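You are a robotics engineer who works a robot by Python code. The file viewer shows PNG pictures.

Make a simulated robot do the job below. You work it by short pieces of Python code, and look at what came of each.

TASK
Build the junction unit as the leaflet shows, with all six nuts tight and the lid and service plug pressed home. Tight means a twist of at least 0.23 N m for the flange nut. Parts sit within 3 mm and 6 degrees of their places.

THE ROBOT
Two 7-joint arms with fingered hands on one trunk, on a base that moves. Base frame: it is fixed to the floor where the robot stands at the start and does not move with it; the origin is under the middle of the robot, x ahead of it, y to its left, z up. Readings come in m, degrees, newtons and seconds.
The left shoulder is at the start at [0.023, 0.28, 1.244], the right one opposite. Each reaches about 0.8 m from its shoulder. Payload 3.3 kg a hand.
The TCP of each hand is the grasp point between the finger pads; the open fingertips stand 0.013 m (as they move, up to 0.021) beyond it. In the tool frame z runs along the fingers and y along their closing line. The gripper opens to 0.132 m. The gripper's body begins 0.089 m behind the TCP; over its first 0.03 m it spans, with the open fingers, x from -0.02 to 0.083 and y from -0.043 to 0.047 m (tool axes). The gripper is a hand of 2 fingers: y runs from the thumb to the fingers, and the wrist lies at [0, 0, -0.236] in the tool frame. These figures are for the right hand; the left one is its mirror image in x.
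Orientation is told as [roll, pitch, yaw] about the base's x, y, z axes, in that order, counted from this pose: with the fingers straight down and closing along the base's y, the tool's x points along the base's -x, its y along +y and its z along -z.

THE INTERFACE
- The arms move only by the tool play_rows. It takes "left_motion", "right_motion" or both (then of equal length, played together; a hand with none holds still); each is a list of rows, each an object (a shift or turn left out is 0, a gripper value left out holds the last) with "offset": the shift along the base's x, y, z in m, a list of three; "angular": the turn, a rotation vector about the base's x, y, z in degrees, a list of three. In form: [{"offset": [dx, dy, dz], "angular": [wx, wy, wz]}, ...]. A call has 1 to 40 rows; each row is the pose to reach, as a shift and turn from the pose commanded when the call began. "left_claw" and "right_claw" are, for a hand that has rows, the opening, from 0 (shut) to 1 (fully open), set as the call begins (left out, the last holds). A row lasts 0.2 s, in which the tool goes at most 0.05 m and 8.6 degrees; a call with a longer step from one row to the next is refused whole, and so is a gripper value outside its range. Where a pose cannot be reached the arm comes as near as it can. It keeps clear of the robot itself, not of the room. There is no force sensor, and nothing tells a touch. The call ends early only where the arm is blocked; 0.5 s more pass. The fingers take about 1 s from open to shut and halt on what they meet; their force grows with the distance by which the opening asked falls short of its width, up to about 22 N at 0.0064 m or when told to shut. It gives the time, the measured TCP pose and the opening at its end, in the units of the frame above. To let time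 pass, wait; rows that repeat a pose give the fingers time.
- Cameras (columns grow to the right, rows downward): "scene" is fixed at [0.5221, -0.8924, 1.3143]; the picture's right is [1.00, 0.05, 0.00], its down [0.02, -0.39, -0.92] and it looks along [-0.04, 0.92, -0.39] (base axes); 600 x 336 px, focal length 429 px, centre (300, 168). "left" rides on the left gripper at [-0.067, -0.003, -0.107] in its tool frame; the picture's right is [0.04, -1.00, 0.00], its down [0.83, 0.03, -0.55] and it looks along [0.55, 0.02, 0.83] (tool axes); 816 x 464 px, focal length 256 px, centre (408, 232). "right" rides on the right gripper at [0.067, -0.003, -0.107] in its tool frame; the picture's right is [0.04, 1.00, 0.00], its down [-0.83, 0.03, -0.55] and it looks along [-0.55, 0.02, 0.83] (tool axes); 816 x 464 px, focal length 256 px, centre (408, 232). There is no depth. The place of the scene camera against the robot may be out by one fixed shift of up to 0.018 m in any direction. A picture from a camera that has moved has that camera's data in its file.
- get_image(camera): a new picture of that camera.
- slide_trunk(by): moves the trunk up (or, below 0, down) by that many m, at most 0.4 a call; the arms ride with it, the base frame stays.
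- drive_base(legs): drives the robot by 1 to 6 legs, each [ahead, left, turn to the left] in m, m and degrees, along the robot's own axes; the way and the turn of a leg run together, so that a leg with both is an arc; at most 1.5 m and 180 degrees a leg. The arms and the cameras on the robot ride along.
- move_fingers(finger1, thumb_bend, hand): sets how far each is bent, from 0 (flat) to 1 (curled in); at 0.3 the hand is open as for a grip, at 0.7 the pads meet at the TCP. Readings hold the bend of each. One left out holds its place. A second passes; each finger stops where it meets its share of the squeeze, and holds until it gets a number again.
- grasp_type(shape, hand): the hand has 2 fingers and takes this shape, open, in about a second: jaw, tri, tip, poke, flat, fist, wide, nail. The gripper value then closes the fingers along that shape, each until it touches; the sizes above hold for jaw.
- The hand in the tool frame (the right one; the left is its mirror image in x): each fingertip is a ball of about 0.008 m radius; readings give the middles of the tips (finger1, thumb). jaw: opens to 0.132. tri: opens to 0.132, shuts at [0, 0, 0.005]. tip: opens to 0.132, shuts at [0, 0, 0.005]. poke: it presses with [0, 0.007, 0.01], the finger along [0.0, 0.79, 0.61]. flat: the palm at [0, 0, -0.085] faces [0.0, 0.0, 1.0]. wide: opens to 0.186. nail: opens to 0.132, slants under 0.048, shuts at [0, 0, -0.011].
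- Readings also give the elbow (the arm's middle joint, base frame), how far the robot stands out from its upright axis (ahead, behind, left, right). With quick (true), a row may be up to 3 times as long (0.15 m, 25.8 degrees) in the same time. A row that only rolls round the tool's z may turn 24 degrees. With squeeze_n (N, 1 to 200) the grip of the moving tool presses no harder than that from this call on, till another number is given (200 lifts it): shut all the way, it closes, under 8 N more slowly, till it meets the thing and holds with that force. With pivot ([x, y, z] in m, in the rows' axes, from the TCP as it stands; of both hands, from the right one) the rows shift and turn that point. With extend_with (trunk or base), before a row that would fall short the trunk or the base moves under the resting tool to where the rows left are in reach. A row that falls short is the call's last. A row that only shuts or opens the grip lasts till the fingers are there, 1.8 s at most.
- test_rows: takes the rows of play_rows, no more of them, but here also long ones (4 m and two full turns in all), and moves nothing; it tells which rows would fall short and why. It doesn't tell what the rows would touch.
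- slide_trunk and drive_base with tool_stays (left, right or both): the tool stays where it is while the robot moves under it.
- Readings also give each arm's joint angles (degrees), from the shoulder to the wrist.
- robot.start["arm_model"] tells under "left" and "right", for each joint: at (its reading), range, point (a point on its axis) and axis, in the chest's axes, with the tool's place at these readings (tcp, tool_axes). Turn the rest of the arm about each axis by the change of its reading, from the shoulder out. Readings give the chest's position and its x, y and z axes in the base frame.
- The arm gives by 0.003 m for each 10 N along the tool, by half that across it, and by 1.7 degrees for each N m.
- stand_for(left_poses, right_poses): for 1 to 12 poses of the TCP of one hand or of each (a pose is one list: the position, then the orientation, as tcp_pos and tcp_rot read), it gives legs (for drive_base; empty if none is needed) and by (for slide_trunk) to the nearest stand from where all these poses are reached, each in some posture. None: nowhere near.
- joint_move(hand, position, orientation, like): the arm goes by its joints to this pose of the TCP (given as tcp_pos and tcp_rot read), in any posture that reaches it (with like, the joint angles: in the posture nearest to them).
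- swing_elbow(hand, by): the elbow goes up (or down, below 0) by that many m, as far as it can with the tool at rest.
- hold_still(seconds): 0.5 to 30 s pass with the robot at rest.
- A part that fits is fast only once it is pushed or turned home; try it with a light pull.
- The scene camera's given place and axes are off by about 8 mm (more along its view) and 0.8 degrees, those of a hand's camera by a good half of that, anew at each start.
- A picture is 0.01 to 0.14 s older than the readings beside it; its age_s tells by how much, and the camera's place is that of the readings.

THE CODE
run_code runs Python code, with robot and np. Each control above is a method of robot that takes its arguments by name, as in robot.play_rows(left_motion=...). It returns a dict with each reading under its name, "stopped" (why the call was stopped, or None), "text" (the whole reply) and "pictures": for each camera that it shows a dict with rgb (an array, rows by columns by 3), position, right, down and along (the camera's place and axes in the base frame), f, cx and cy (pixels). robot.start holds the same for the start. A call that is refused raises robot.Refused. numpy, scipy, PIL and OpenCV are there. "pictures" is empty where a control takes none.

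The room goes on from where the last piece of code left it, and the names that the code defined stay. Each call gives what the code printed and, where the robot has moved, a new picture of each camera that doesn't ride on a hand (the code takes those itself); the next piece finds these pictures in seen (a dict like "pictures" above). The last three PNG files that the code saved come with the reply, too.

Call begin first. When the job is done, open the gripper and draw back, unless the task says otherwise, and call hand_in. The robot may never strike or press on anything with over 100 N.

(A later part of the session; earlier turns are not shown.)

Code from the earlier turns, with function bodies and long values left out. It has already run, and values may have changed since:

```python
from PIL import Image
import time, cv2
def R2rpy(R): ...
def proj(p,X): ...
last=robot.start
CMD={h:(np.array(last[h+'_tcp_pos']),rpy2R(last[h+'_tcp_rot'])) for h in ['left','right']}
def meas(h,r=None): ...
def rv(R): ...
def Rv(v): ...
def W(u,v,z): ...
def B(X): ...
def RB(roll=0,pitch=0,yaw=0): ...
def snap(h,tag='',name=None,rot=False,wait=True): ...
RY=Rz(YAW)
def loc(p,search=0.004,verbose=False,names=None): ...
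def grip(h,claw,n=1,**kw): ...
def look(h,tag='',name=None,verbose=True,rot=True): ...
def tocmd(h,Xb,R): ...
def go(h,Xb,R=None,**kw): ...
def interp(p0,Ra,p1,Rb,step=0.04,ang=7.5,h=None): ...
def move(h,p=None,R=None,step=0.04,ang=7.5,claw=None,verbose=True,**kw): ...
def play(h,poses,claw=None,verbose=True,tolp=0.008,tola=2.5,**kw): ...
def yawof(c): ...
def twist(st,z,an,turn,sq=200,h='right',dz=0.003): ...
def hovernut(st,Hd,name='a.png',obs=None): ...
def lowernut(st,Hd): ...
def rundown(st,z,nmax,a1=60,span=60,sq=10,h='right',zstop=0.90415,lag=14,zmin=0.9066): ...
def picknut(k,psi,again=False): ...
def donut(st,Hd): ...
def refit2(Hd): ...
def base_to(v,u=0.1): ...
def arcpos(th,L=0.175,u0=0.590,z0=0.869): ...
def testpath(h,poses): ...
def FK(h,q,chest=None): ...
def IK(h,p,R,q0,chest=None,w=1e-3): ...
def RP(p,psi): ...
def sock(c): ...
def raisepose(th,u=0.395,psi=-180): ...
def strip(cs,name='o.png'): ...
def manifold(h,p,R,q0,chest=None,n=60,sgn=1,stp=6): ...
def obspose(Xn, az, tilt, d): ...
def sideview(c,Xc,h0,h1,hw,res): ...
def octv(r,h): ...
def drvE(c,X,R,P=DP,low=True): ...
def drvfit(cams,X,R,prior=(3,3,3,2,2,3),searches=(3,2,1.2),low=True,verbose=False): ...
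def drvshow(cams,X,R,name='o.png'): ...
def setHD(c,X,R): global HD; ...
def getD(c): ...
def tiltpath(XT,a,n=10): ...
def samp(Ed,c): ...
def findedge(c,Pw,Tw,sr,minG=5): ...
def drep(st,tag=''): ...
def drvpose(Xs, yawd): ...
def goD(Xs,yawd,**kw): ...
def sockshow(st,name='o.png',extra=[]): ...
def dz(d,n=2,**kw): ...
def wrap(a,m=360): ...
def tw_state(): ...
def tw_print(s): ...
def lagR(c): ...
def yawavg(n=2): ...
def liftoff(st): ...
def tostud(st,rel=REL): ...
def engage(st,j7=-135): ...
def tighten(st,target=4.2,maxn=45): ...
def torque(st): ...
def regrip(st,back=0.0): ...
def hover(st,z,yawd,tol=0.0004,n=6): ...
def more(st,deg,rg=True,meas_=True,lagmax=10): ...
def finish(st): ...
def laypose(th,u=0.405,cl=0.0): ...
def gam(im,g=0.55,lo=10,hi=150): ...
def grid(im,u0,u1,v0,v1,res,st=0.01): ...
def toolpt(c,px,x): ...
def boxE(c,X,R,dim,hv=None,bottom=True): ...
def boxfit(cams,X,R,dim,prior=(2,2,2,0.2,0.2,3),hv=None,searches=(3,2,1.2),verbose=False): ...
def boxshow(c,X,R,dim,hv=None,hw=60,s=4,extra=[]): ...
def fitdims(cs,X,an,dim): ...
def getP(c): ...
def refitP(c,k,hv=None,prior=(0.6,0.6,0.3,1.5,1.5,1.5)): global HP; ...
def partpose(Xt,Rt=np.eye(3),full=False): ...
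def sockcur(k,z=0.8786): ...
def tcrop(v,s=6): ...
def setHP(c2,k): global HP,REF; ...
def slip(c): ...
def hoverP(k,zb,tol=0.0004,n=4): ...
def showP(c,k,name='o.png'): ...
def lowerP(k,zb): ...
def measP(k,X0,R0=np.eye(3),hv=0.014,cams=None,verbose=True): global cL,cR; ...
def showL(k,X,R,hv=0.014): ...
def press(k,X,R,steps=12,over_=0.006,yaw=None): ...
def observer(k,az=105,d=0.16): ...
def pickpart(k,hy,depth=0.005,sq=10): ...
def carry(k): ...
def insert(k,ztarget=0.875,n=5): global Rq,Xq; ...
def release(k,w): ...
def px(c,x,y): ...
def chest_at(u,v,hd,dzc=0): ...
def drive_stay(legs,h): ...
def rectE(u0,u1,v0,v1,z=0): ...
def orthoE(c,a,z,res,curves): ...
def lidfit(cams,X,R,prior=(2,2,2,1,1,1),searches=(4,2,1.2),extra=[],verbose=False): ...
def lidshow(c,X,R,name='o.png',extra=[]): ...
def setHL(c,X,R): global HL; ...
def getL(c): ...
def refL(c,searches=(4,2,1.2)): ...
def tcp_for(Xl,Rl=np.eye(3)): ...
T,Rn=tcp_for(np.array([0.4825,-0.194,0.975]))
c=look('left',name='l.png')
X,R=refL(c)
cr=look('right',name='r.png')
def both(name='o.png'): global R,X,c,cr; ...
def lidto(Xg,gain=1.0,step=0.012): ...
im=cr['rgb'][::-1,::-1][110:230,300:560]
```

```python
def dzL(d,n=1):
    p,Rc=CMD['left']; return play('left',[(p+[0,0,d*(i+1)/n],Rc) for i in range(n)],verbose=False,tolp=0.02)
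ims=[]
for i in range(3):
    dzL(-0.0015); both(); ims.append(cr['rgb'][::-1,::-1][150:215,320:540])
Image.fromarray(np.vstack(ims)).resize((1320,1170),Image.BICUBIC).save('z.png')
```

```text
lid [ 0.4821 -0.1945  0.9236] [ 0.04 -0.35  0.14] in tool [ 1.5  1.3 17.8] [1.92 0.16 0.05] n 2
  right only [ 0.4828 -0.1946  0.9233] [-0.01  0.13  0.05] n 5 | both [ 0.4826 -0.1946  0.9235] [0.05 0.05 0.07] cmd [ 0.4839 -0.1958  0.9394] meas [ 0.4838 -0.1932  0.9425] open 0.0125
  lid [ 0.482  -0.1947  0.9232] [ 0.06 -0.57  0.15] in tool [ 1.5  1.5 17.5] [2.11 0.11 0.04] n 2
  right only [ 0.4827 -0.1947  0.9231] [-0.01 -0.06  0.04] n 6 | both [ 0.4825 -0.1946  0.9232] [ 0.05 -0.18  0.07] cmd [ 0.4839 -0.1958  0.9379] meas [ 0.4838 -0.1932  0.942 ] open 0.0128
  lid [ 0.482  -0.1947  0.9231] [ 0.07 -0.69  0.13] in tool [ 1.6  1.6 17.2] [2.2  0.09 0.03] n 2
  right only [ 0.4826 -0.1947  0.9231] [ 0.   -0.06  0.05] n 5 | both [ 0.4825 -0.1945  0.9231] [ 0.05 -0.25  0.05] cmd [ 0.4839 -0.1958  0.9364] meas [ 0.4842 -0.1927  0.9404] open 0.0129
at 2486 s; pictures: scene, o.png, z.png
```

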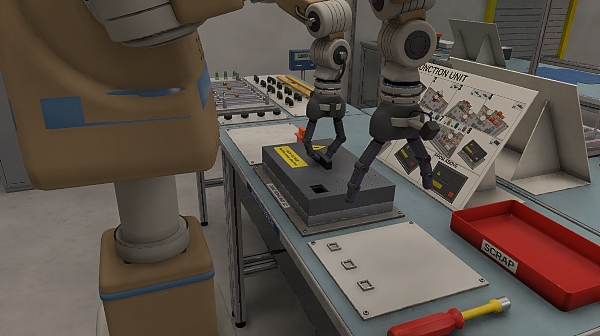

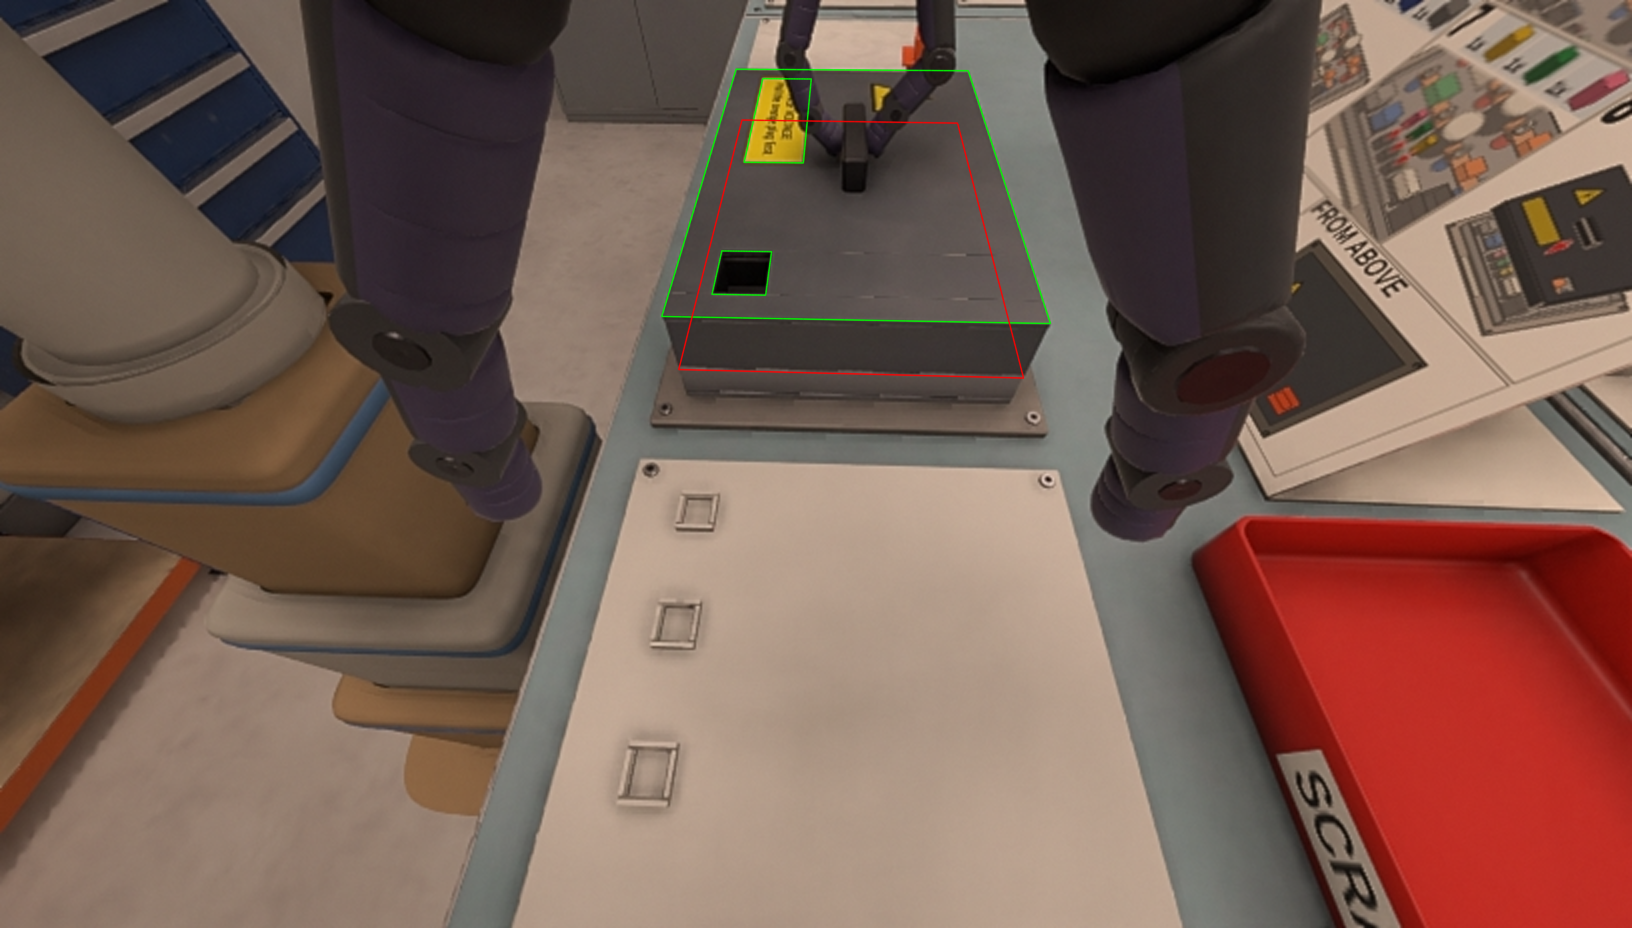

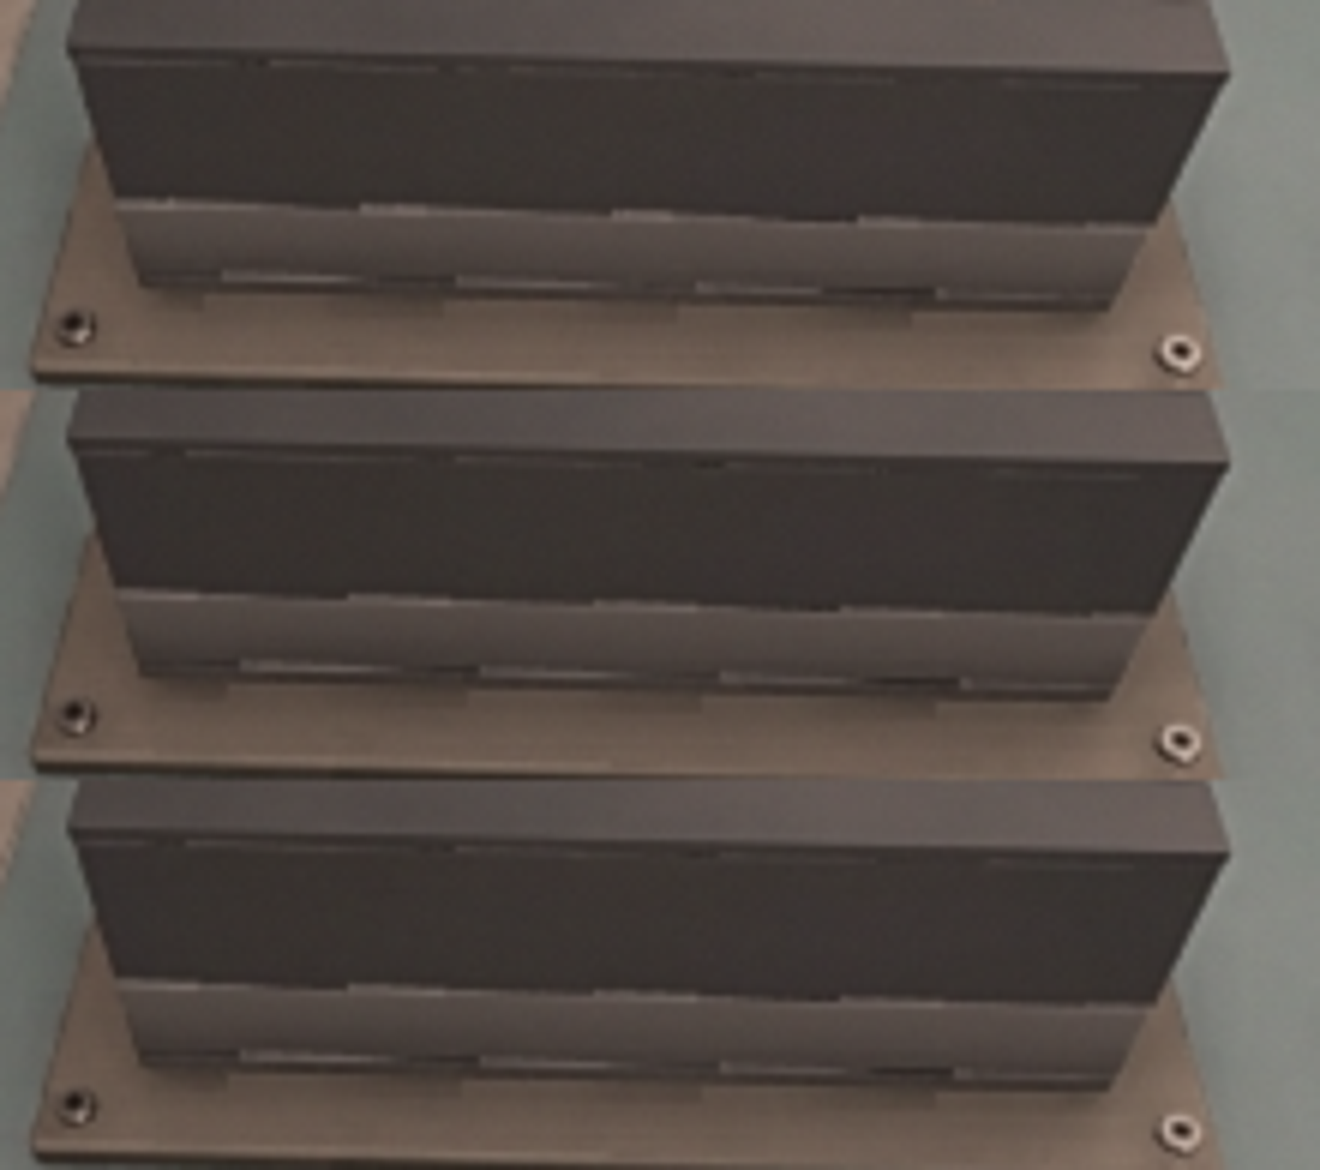

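```python
ims=[]
for i in range(8):
    dzL(-0.0015); both(); ims.append(cr['rgb'][::-1,::-1][150:215,320:540])
    sh=(meas('left')[0][2]-CMD['left'][0][2]-0.001); print('shortfall mm',round(sh*1000,1),'~N',round(sh*1e4/3), last['left_fingertips'])
    if sh>0.0095: break
Image.fromarray(np.vstack([ims[0],ims[len(ims)//2],ims[-1]])).resize((1320,1170),Image.BICUBIC).save('z.png')
```

```text
lid [ 0.4821 -0.1945  0.923 ] [ 0.02 -0.68  0.1 ] in tool [ 1.5  1.5 17. ] [2.07 0.1  0.03] n 2
  right only [ 0.4827 -0.1947  0.923 ] [-0.   -0.04  0.04] n 5 | both [ 0.4826 -0.1943  0.923 ] [ 0.04 -0.25  0.02] cmd [ 0.4839 -0.1958  0.9349] meas [ 0.484  -0.1927  0.9401] open 0.0132
shortfall mm 4.2 ~N 14 [[0.0004, 0.0141, 0.0046], [-0.0006, -0.0121, 0.004]]
  lid [ 0.4824 -0.1945  0.9229] [ 0.04 -0.57  0.07] in tool [ 1.4  1.6 16.6] [1.96 0.08 0.05] n 2
  right only [ 0.4827 -0.1947  0.9231] [ 0.01 -0.03  0.05] n 5 | both [ 0.4826 -0.1943  0.9229] [ 0.04 -0.32  0.02] cmd [ 0.4839 -0.1958  0.9334] meas [ 0.4847 -0.1938  0.9391] open 0.0138
shortfall mm 4.7 ~N 16 [[0.0004, 0.0141, 0.0046], [-0.0001, -0.0108, 0.0027]]
  lid [ 0.4822 -0.1945  0.923 ] [ 0.03 -0.51  0.08] in tool [ 1.3  1.8 16.1] [ 1.89 -0.34 -0.17] n 2
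  right only [ 0.4826 -0.1949  0.923 ] [ 0.01 -0.04  0.07] n 4 | both [ 0.4825 -0.1945  0.923 ] [ 0.04 -0.29  0.04] cmd [ 0.4839 -0.1958  0.9319] meas [ 0.4843 -0.1933  0.9389] open 0.0146
shortfall mm 6.0 ~N 20 [[0.0004, 0.0141, 0.0046], [-0.0001, -0.0109, 0.0028]]
  lid [ 0.482  -0.1948  0.9235] [ 0.08 -0.57  0.15] in tool [ 1.4  2.5 15.6] [ 2.07 -0.28 -0.19] n 2
  right only [ 0.4827 -0.1948  0.9231] [ 0.02 -0.02  0.06] n 5 | both [ 0.4826 -0.1948  0.9234] [ 0.09 -0.11  0.07] cmd [ 0.4839 -0.1958  0.9304] meas [ 0.4855 -0.1941  0.9386] open 0.0152
shortfall mm 7.2 ~N 24 [[0.0003, 0.0148, 0.0033], [-0.0001, -0.0109, 0.0028]]
  lid [ 0.482  -0.1948  0.9235] [ 0.1  -0.57  0.14] in tool [ 1.4  2.6 15.3] [ 2.05 -0.31 -0.17] n 2
  right only [ 0.4827 -0.1947  0.9231] [ 0.   -0.06  0.04] n 6 | both [ 0.4826 -0.1948  0.9234] [ 0.09 -0.13  0.06] cmd [ 0.4839 -0.1958  0.9289] meas [ 0.4856 -0.1941  0.9383] open 0.0156
shortfall mm 8.4 ~N 28 [[0.0003, 0.0148, 0.0033], [-0.0001, -0.0109, 0.0028]]
  lid [ 0.482  -0.1946  0.9231] [ 0.01 -0.7   0.12] in tool [ 1.4  2.9 14.9] [ 2.12 -0.29 -0.18] n 2
  right only [ 0.4827 -0.1947  0.9231] [ 0.   -0.04  0.04] n 6 | both [ 0.4825 -0.1945  0.9231] [ 0.04 -0.25  0.03] cmd [ 0.4839 -0.1958  0.9274] meas [ 0.4855 -0.1938  0.938 ] open 0.0163
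shortfall mm 9.6 ~N 32 [[0.0003, 0.0148, 0.0033], [-0.0004, -0.0097, 0.0029]]
at 2491 s; pictures: scene, o.png, z.png
```

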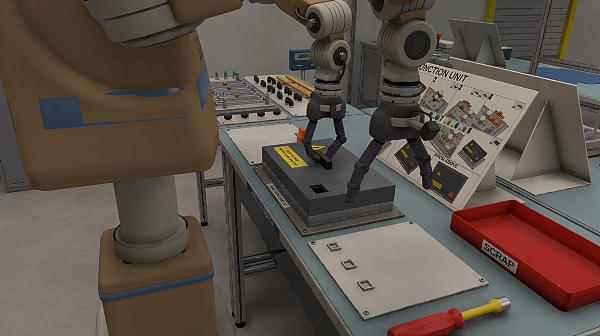

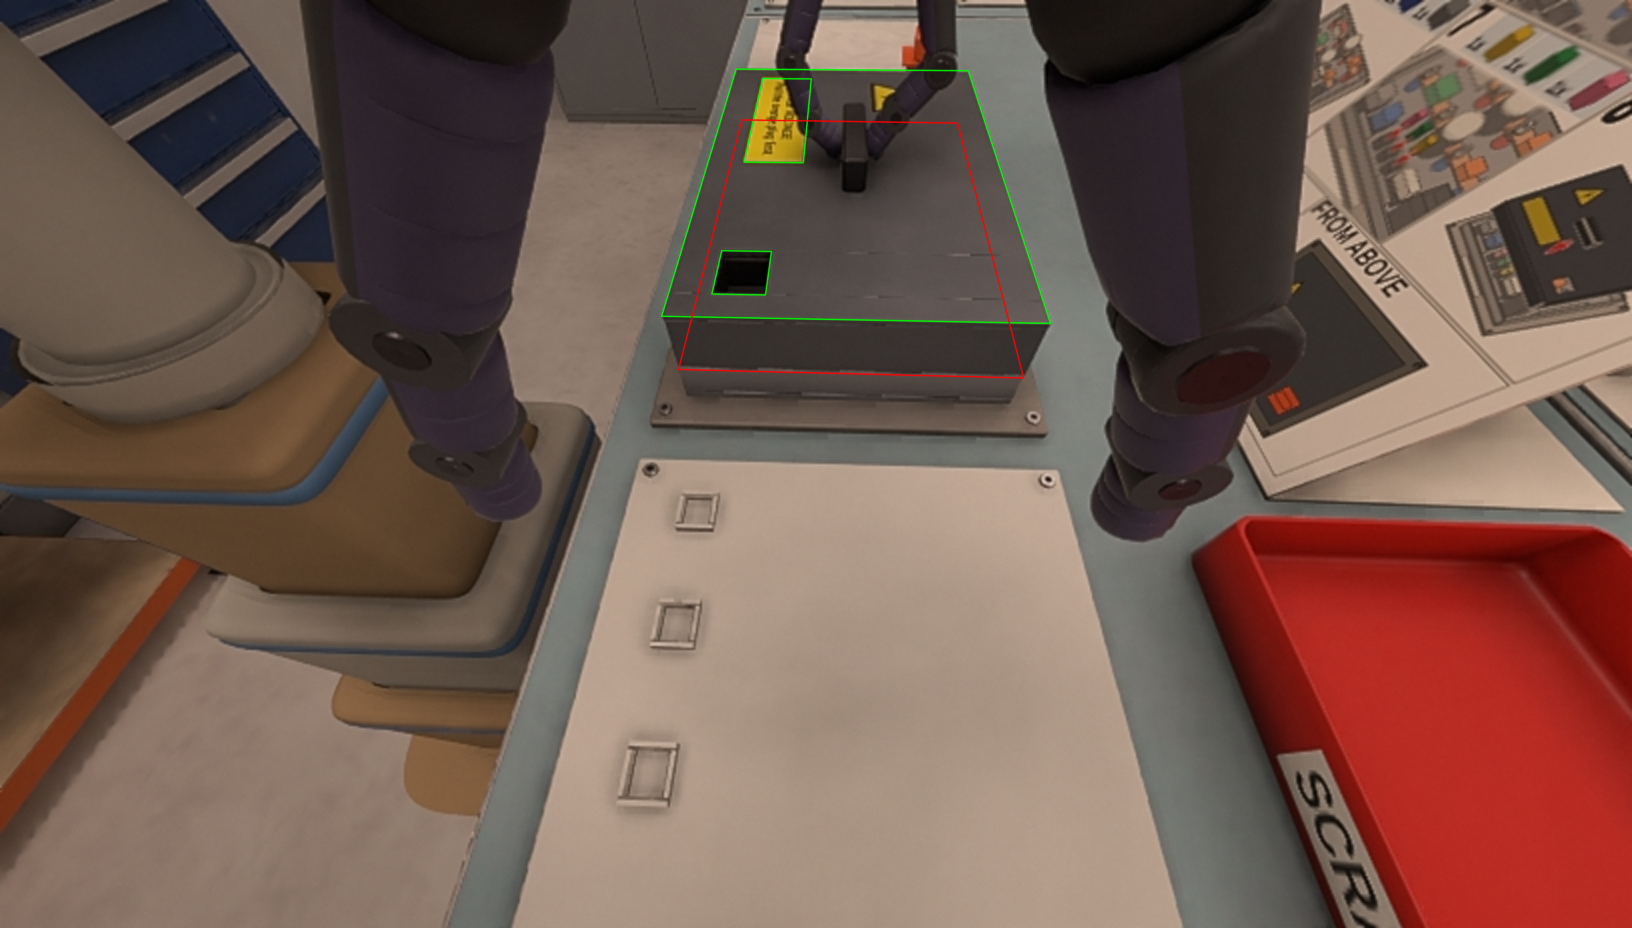

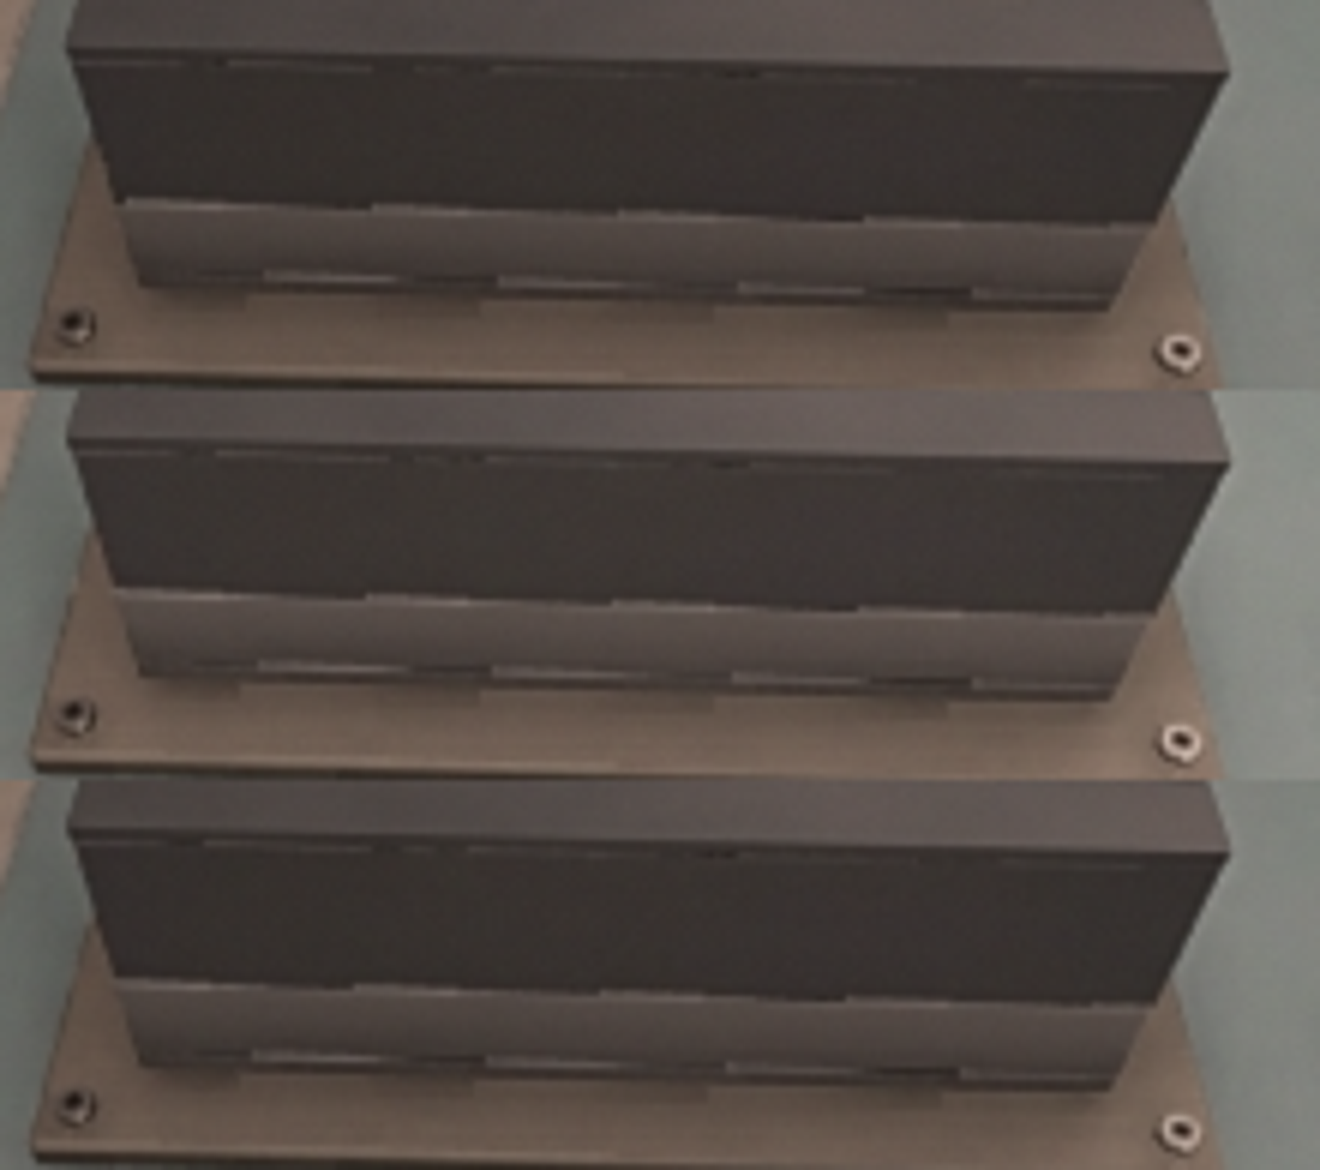

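```python
dzL(0.011,6); both()
for i in range(5):
    dzL(0.0012); both()
    sh=(meas('left')[0][2]-CMD['left'][0][2]-0.001); print('shortfall mm',round(sh*1000,1),'~N',round(sh*1e4/3))
    if X[2]>0.9243 or sh<-0.0025: break
Image.fromarray(cr['rgb'][::-1,::-1][110:230,300:560]).resize((1560,720),Image.BICUBIC).save('z.png')
```

```text
lid [ 0.4821 -0.1947  0.9232] [-0.   -0.67  0.14] in tool [ 1.5  2.7 16.8] [ 2.22 -0.23 -0.23] n 2
  right only [ 0.4827 -0.1946  0.923 ] [ 0.01 -0.09  0.04] n 5 | both [ 0.4826 -0.1947  0.9231] [ 0.04 -0.23  0.04] cmd [ 0.4839 -0.1958  0.9384] meas [ 0.4848 -0.1927  0.9387] open 0.0151
  lid [ 0.482  -0.1944  0.9228] [-0.02 -0.71  0.04] in tool [ 1.4  2.1 17.2] [ 2.1  -0.2  -0.22] n 2
  right only [ 0.4825 -0.1947  0.923 ] [-0.01 -0.04  0.02] n 6 | both [ 0.4823 -0.1943  0.9228] [ 0.01 -0.39 -0.02] cmd [ 0.4839 -0.1958  0.9396] meas [ 0.4848 -0.1931  0.9403] open 0.0146
shortfall mm -0.3 ~N -1
  lid [ 0.482  -0.1946  0.9238] [ 0.05 -0.33  0.1 ] in tool [ 1.5  2.2 17.3] [ 1.82 -0.24 -0.18] n 2
  right only [ 0.4829 -0.1947  0.9237] [-0.03  0.37  0.01] n 6 | both [ 0.4826 -0.1945  0.9237] [0.03 0.13 0.03] cmd [ 0.4839 -0.1958  0.9408] meas [ 0.4846 -0.194   0.9411] open 0.0144
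shortfall mm -0.7 ~N -2
  lid [ 0.4816 -0.1947  0.9255] [-0.1  -0.08  0.03] in tool [ 1.5  2.1 17.4] [ 1.61 -0.07 -0.08] n 2
  right only [ 0.4826 -0.1947  0.925 ] [-0.17  0.43 -0.1 ] n 5 | both [ 0.4823 -0.1948  0.9253] [-0.09  0.46 -0.05] cmd [ 0.4839 -0.1958  0.942 ] meas [ 0.484  -0.1926  0.9434] open 0.0144
shortfall mm 0.4 ~N 1
at 2496 s; pictures: scene, o.png, z.png
```

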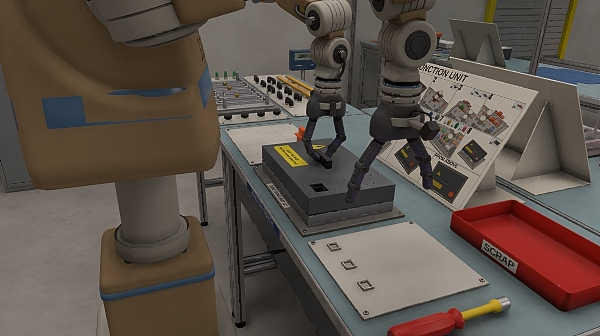

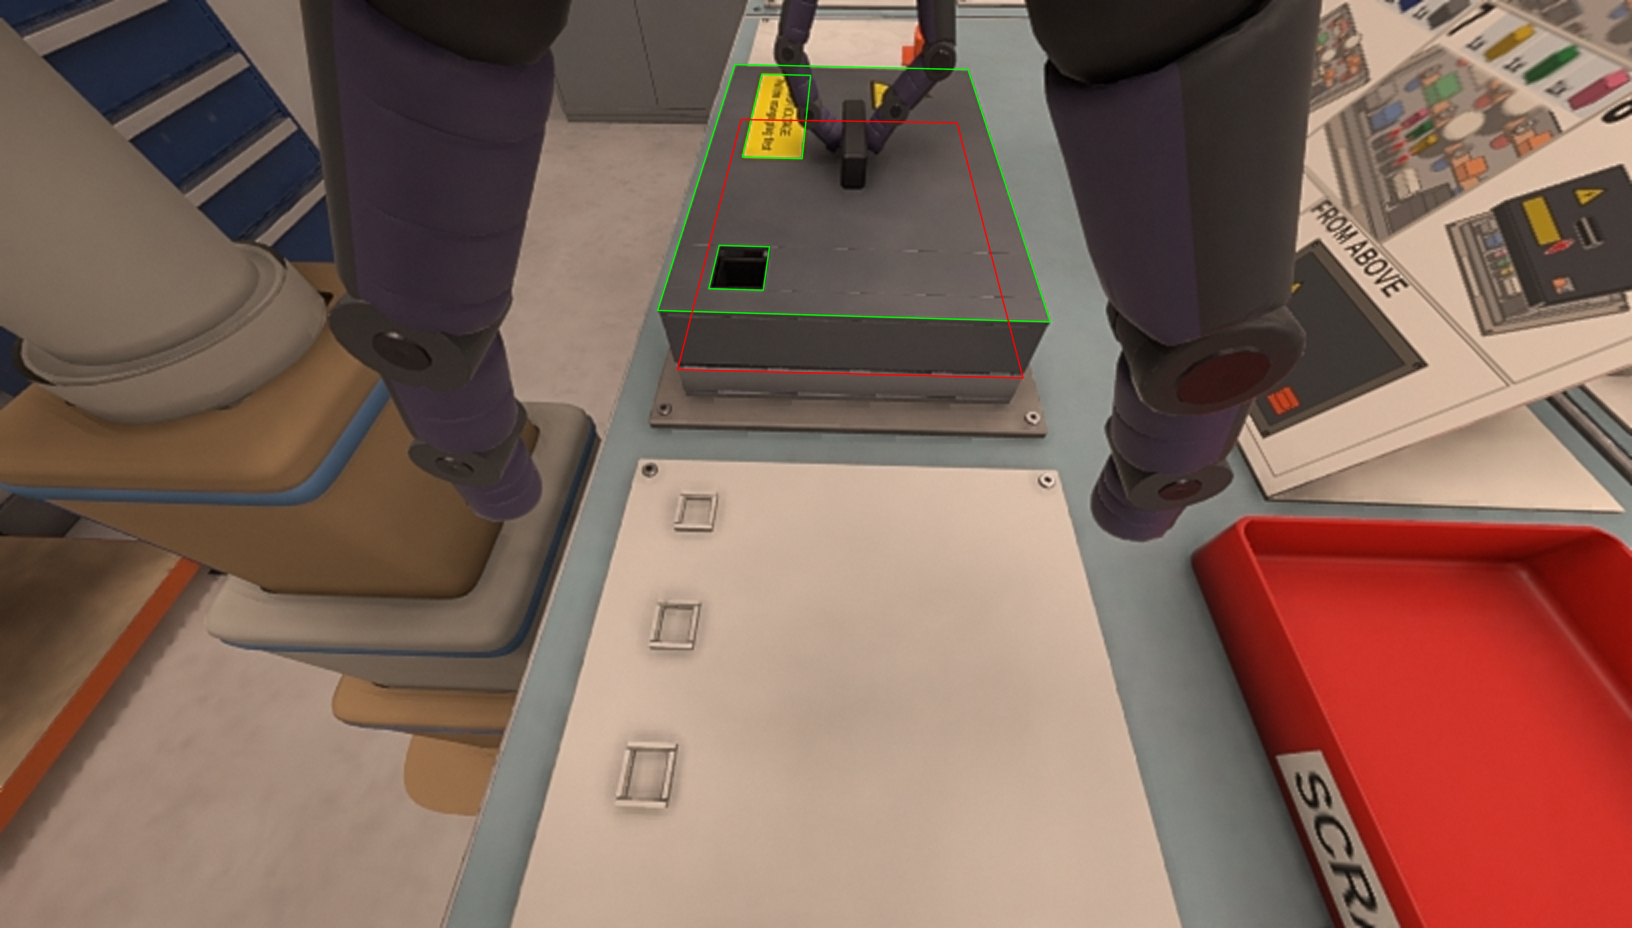

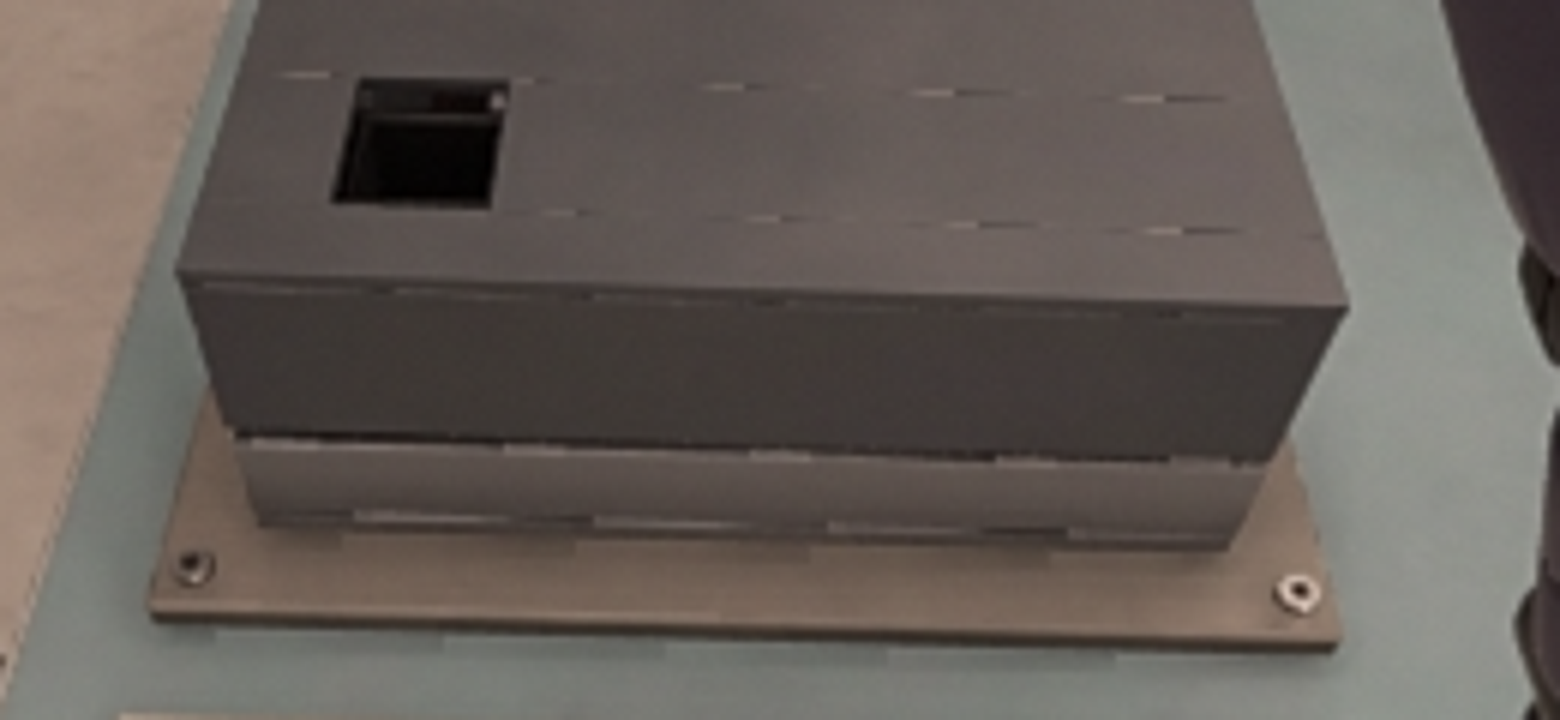

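```python
dzL(-0.0045,3); both()
def obsR(Xn,az,tilt,d):
    p,R_=obspose(Xn,az,tilt,d); return p,R_@np.diag([-1,-1,1.])
for tilt in (30,40,48):
    p,R_=obsR([0.4825,-0.38,0.89],-90,tilt,0)
    print(tilt,np.round(R2rpy(RY.T@R_),1),p+B(R_@np.array([0.067,-0.003,-0.107])))
    testpath('right',interp(*CMD['right'],*tocmd('right',p,R_),0.04,7,'right'))
```

```text
lid [ 0.4816 -0.194   0.923 ] [ 0.02 -0.58 -0.08] in tool [ 1.3  2.3 16.7] [ 2.08 -0.19 -0.03] n 2
  right only [ 0.4821 -0.1943  0.9231] [-0.01  0.01 -0.11] n 6 | both [ 0.4819 -0.194   0.923 ] [ 0.03 -0.26 -0.14] cmd [ 0.4839 -0.1958  0.9375] meas [ 0.4852 -0.1927  0.9403] open 0.0149
30 [  0. -30.  90.] [ 0.4855 -0.4915  0.9492]
every row is in reach
right fingertips at the last pose, as now bent (base frame): [[0.531, -0.167, 0.887], [0.666, -0.103, 0.887]]
40 [  0. -40.  90.] [ 0.4855 -0.5001  0.9289]
every row is in reach
right fingertips at the last pose, as now bent (base frame): [[0.531, -0.166, 0.887], [0.666, -0.103, 0.887]]
48 [  0. -48.  90.] [ 0.4855 -0.5043  0.9118]
every row is in reach
right fingertips at the last pose, as now bent (base frame): [[0.531, -0.166, 0.888], [0.666, -0.102, 0.888]]
at 2497 s; pictures: scene, o.png
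```

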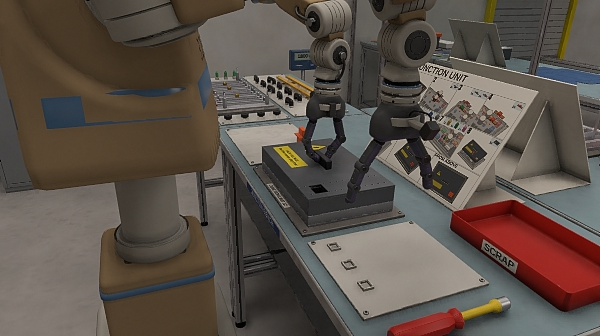

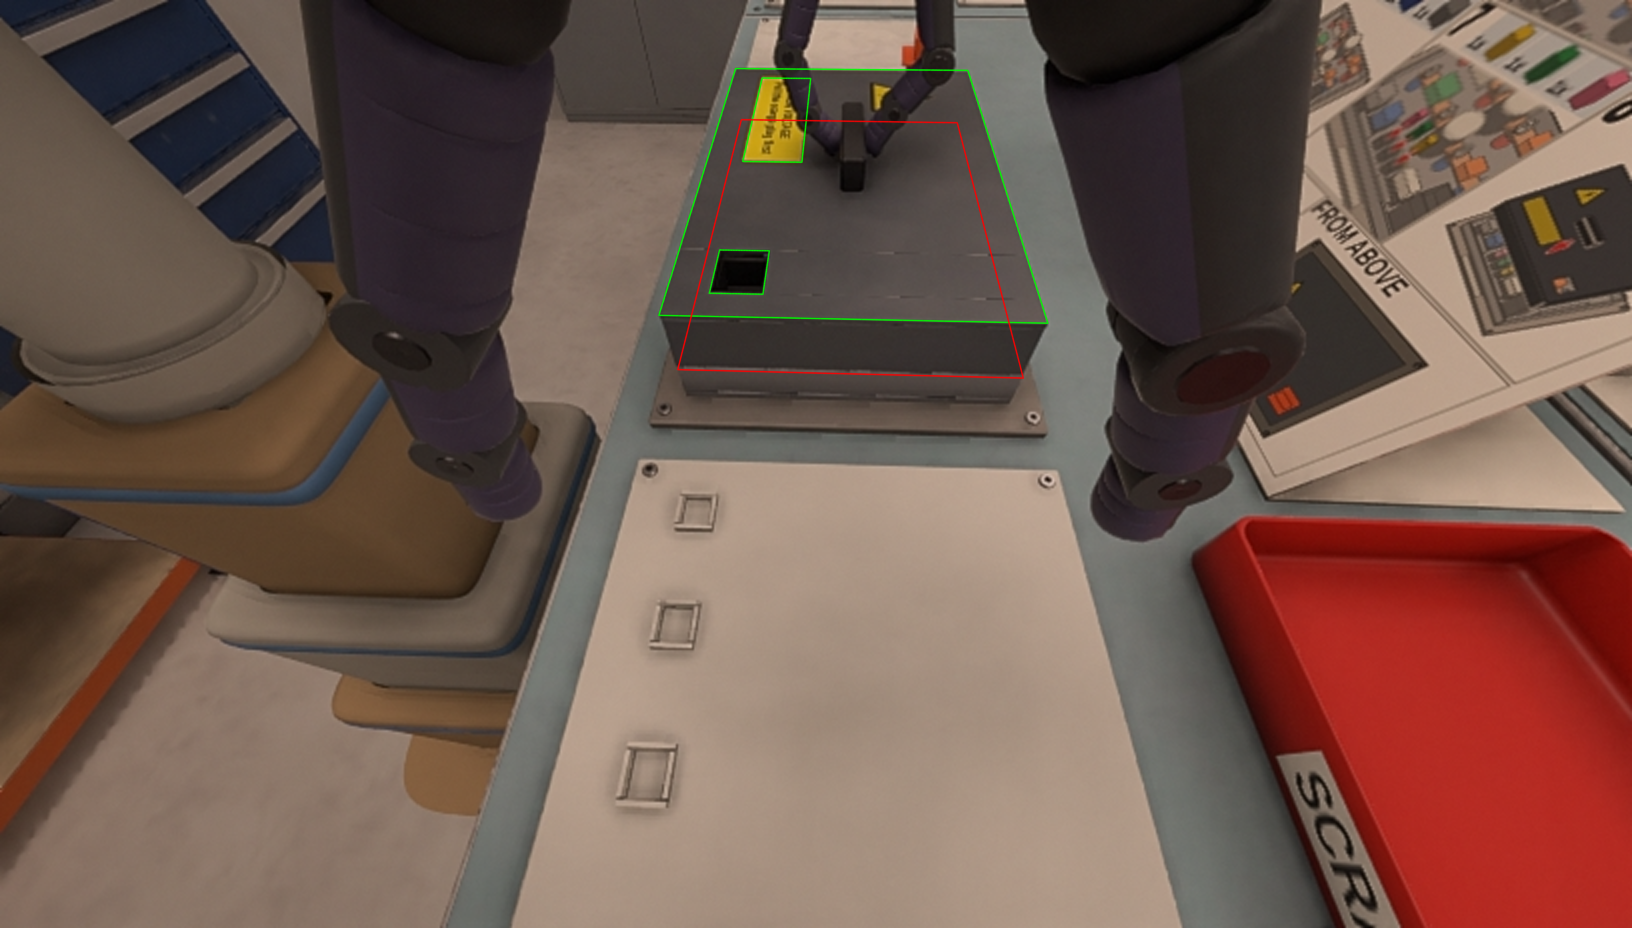

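```python
p,R_=obsR([0.4825,-0.385,0.892],-90,45,0)
go('right',p+[0,-0.03,0.04],R_); cr=look('right')
go('right',p,R_,step=0.015); cr=look('right',name='r.png')
Image.fromarray(gam(cr['rgb'][::-1,::-1][130:330,190:630]) if False else cr['rgb'][::-1,::-1][130:330,190:630]).resize((1760,800),Image.BICUBIC).save('z.png')
```

```text
look right n 6 B [ 0.4854 -0.4129  0.9331] rpy [  0.19 -45.14  89.89] off [0.8 1.7 0.8] [ 0.11  0.11 -0.07] open 0.1319 J [78.5, 34.5, -110.1, 90.5, -25.8, 15.8, -32.5]
 look right n 3 B [ 0.4819 -0.385   0.8919] rpy [ -0.18 -45.01  90.29] off [0.2 1.7 0.6] [ 0.12 -0.01  0.09] open 0.1319 J [72.6, 28.0, -110.5, 83.6, -22.7, 13.9, -34.6]
at 2501 s; pictures: scene, r.png, z.png
```

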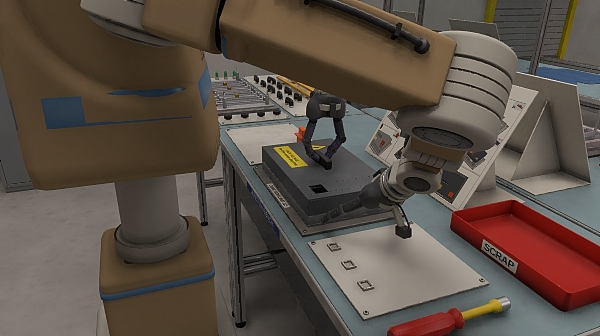

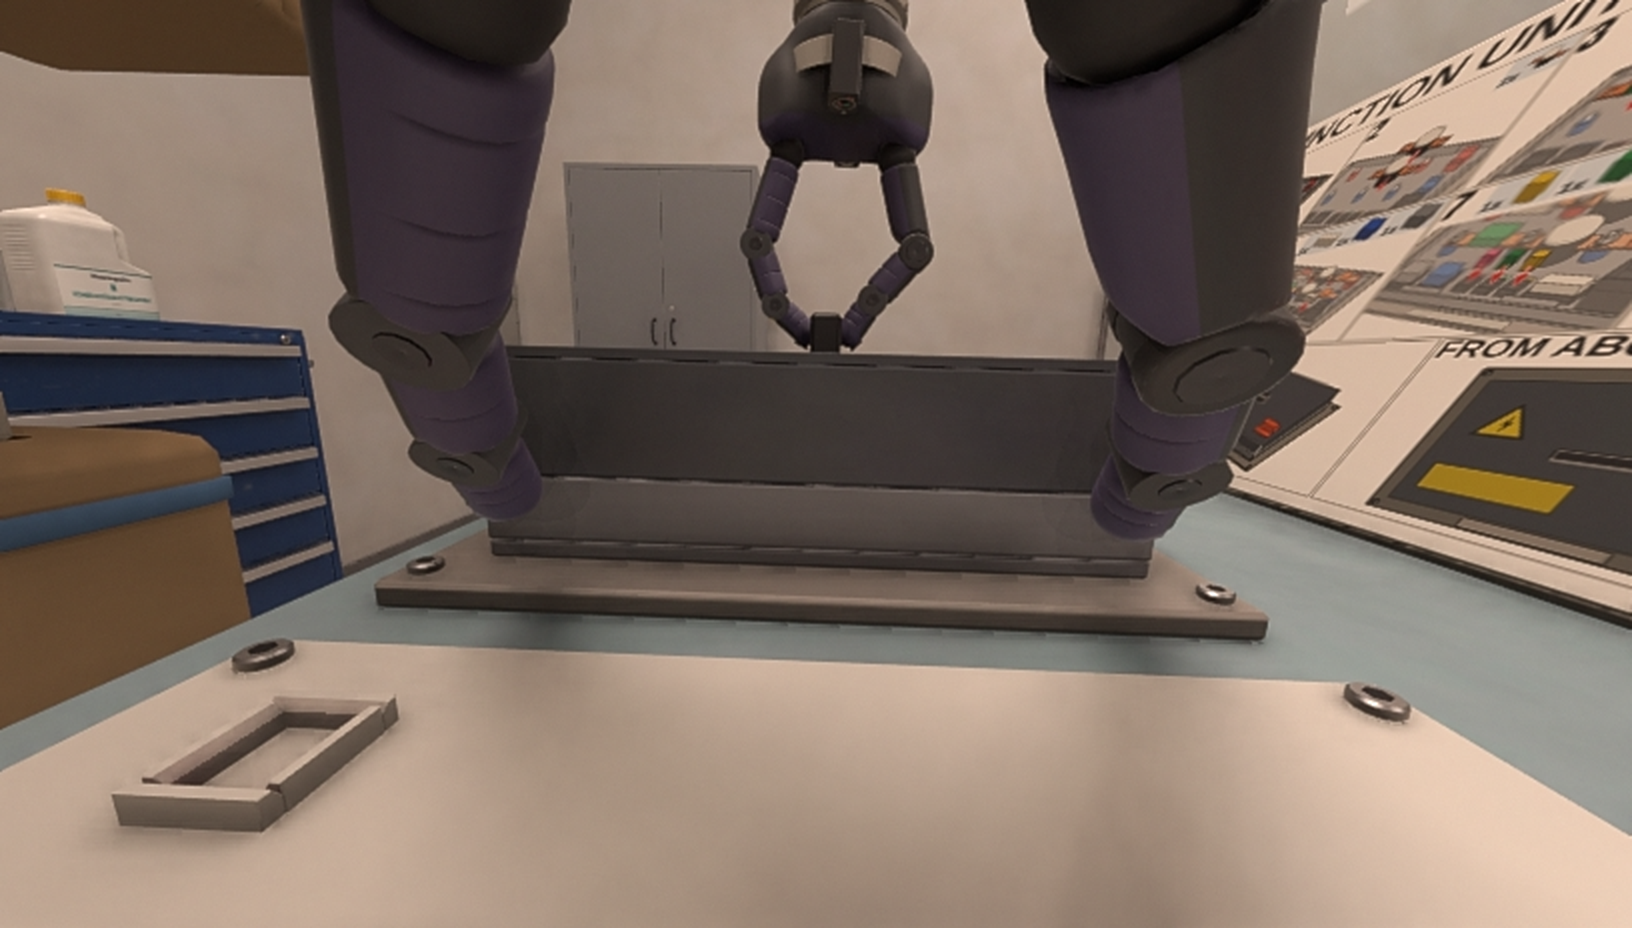

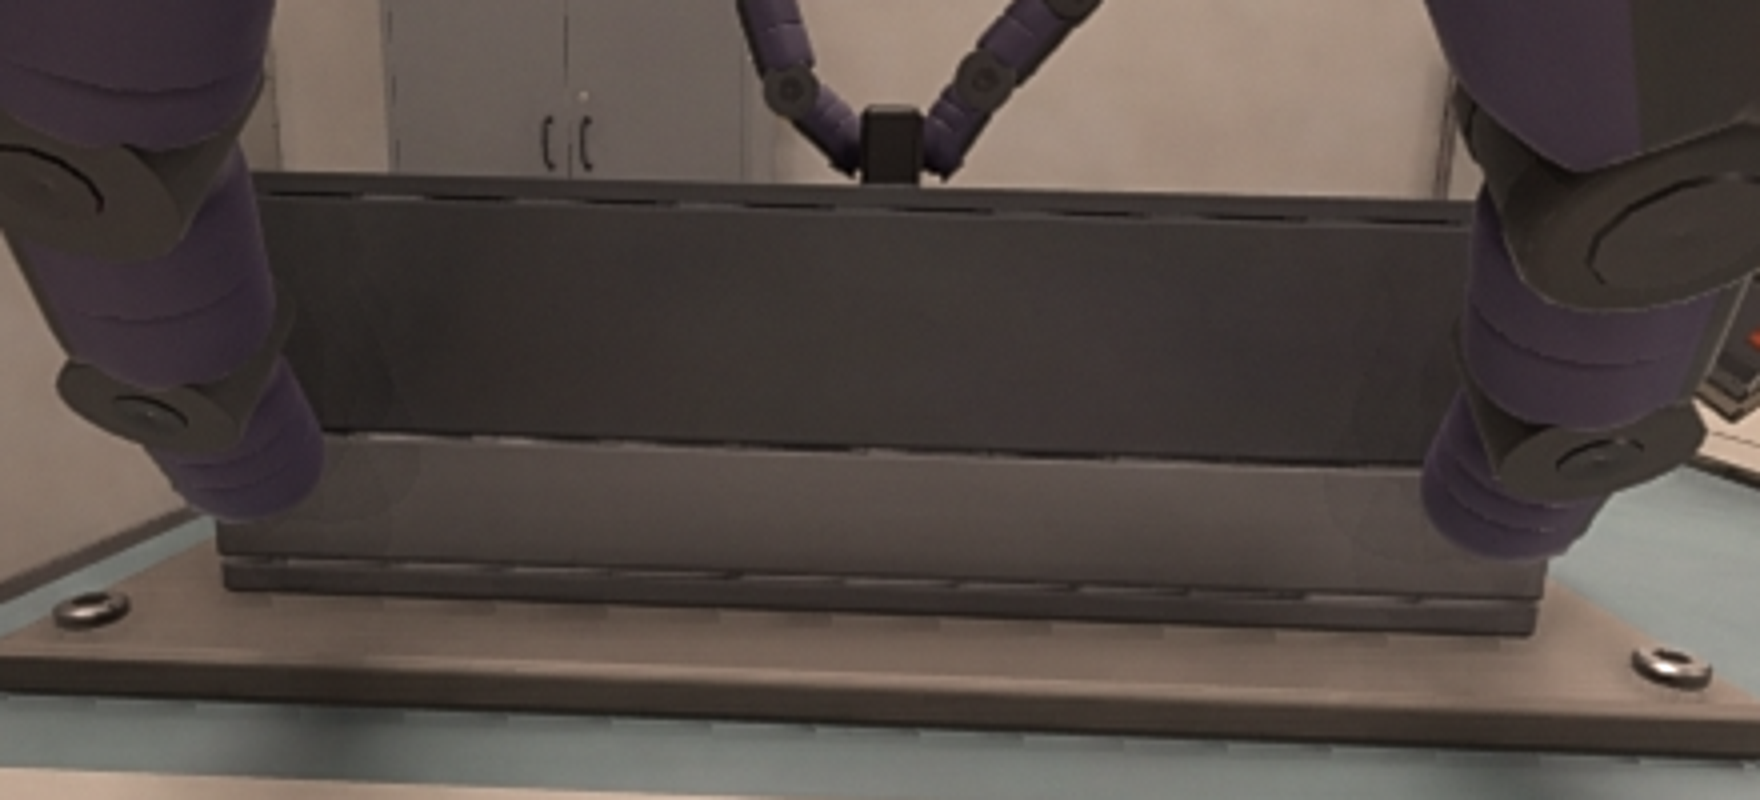

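```python
grip('right',0.0,n=3); cr=look('right',name='r.png')
def wall(cc,v=-0.354,u0=0.372,u1=0.593,z0=0.852,z1=0.932,res=0.0001):
    us=u0+(np.arange(int(round((u1-u0)/res)))+.5)*res; zs=z1-(np.arange(int(round((z1-z0)/res)))+.5)*res
    G_=np.stack(np.broadcast_arrays(us[None,:],v,zs[:,None]),-1)@RY.T
    uv=proj(cc,G_).astype(np.float32)-0.5
    return cv2.remap(cc['rgb'],uv[...,0],uv[...,1],cv2.INTER_CUBIC),us,zs
im,us,zs=wall(cr)
Image.fromarray(np.clip(im*1.6,0,255).astype(np.uint8)).resize((1768,640),Image.LANCZOS).save('z.png')
import matplotlib; matplotlib.use('Agg')
```

```text
look right n 4 B [ 0.482  -0.3851  0.892 ] rpy [ -0.15 -45.02  90.29] off [0.3 1.6 0.7] [0.14 0.   0.1 ] open 0.0 J [72.6, 28.0, -110.5, 83.6, -22.7, 13.9, -34.6]
Traceback (most recent call last):
  File "code190", line 9, in <module>
    import matplotlib; matplotlib.use('Agg')
    ^^^^^^^^^^^^^^^^^
ModuleNotFoundError: No module named 'matplotlib'
at 2508 s; pictures: scene, r.png, z.png
```

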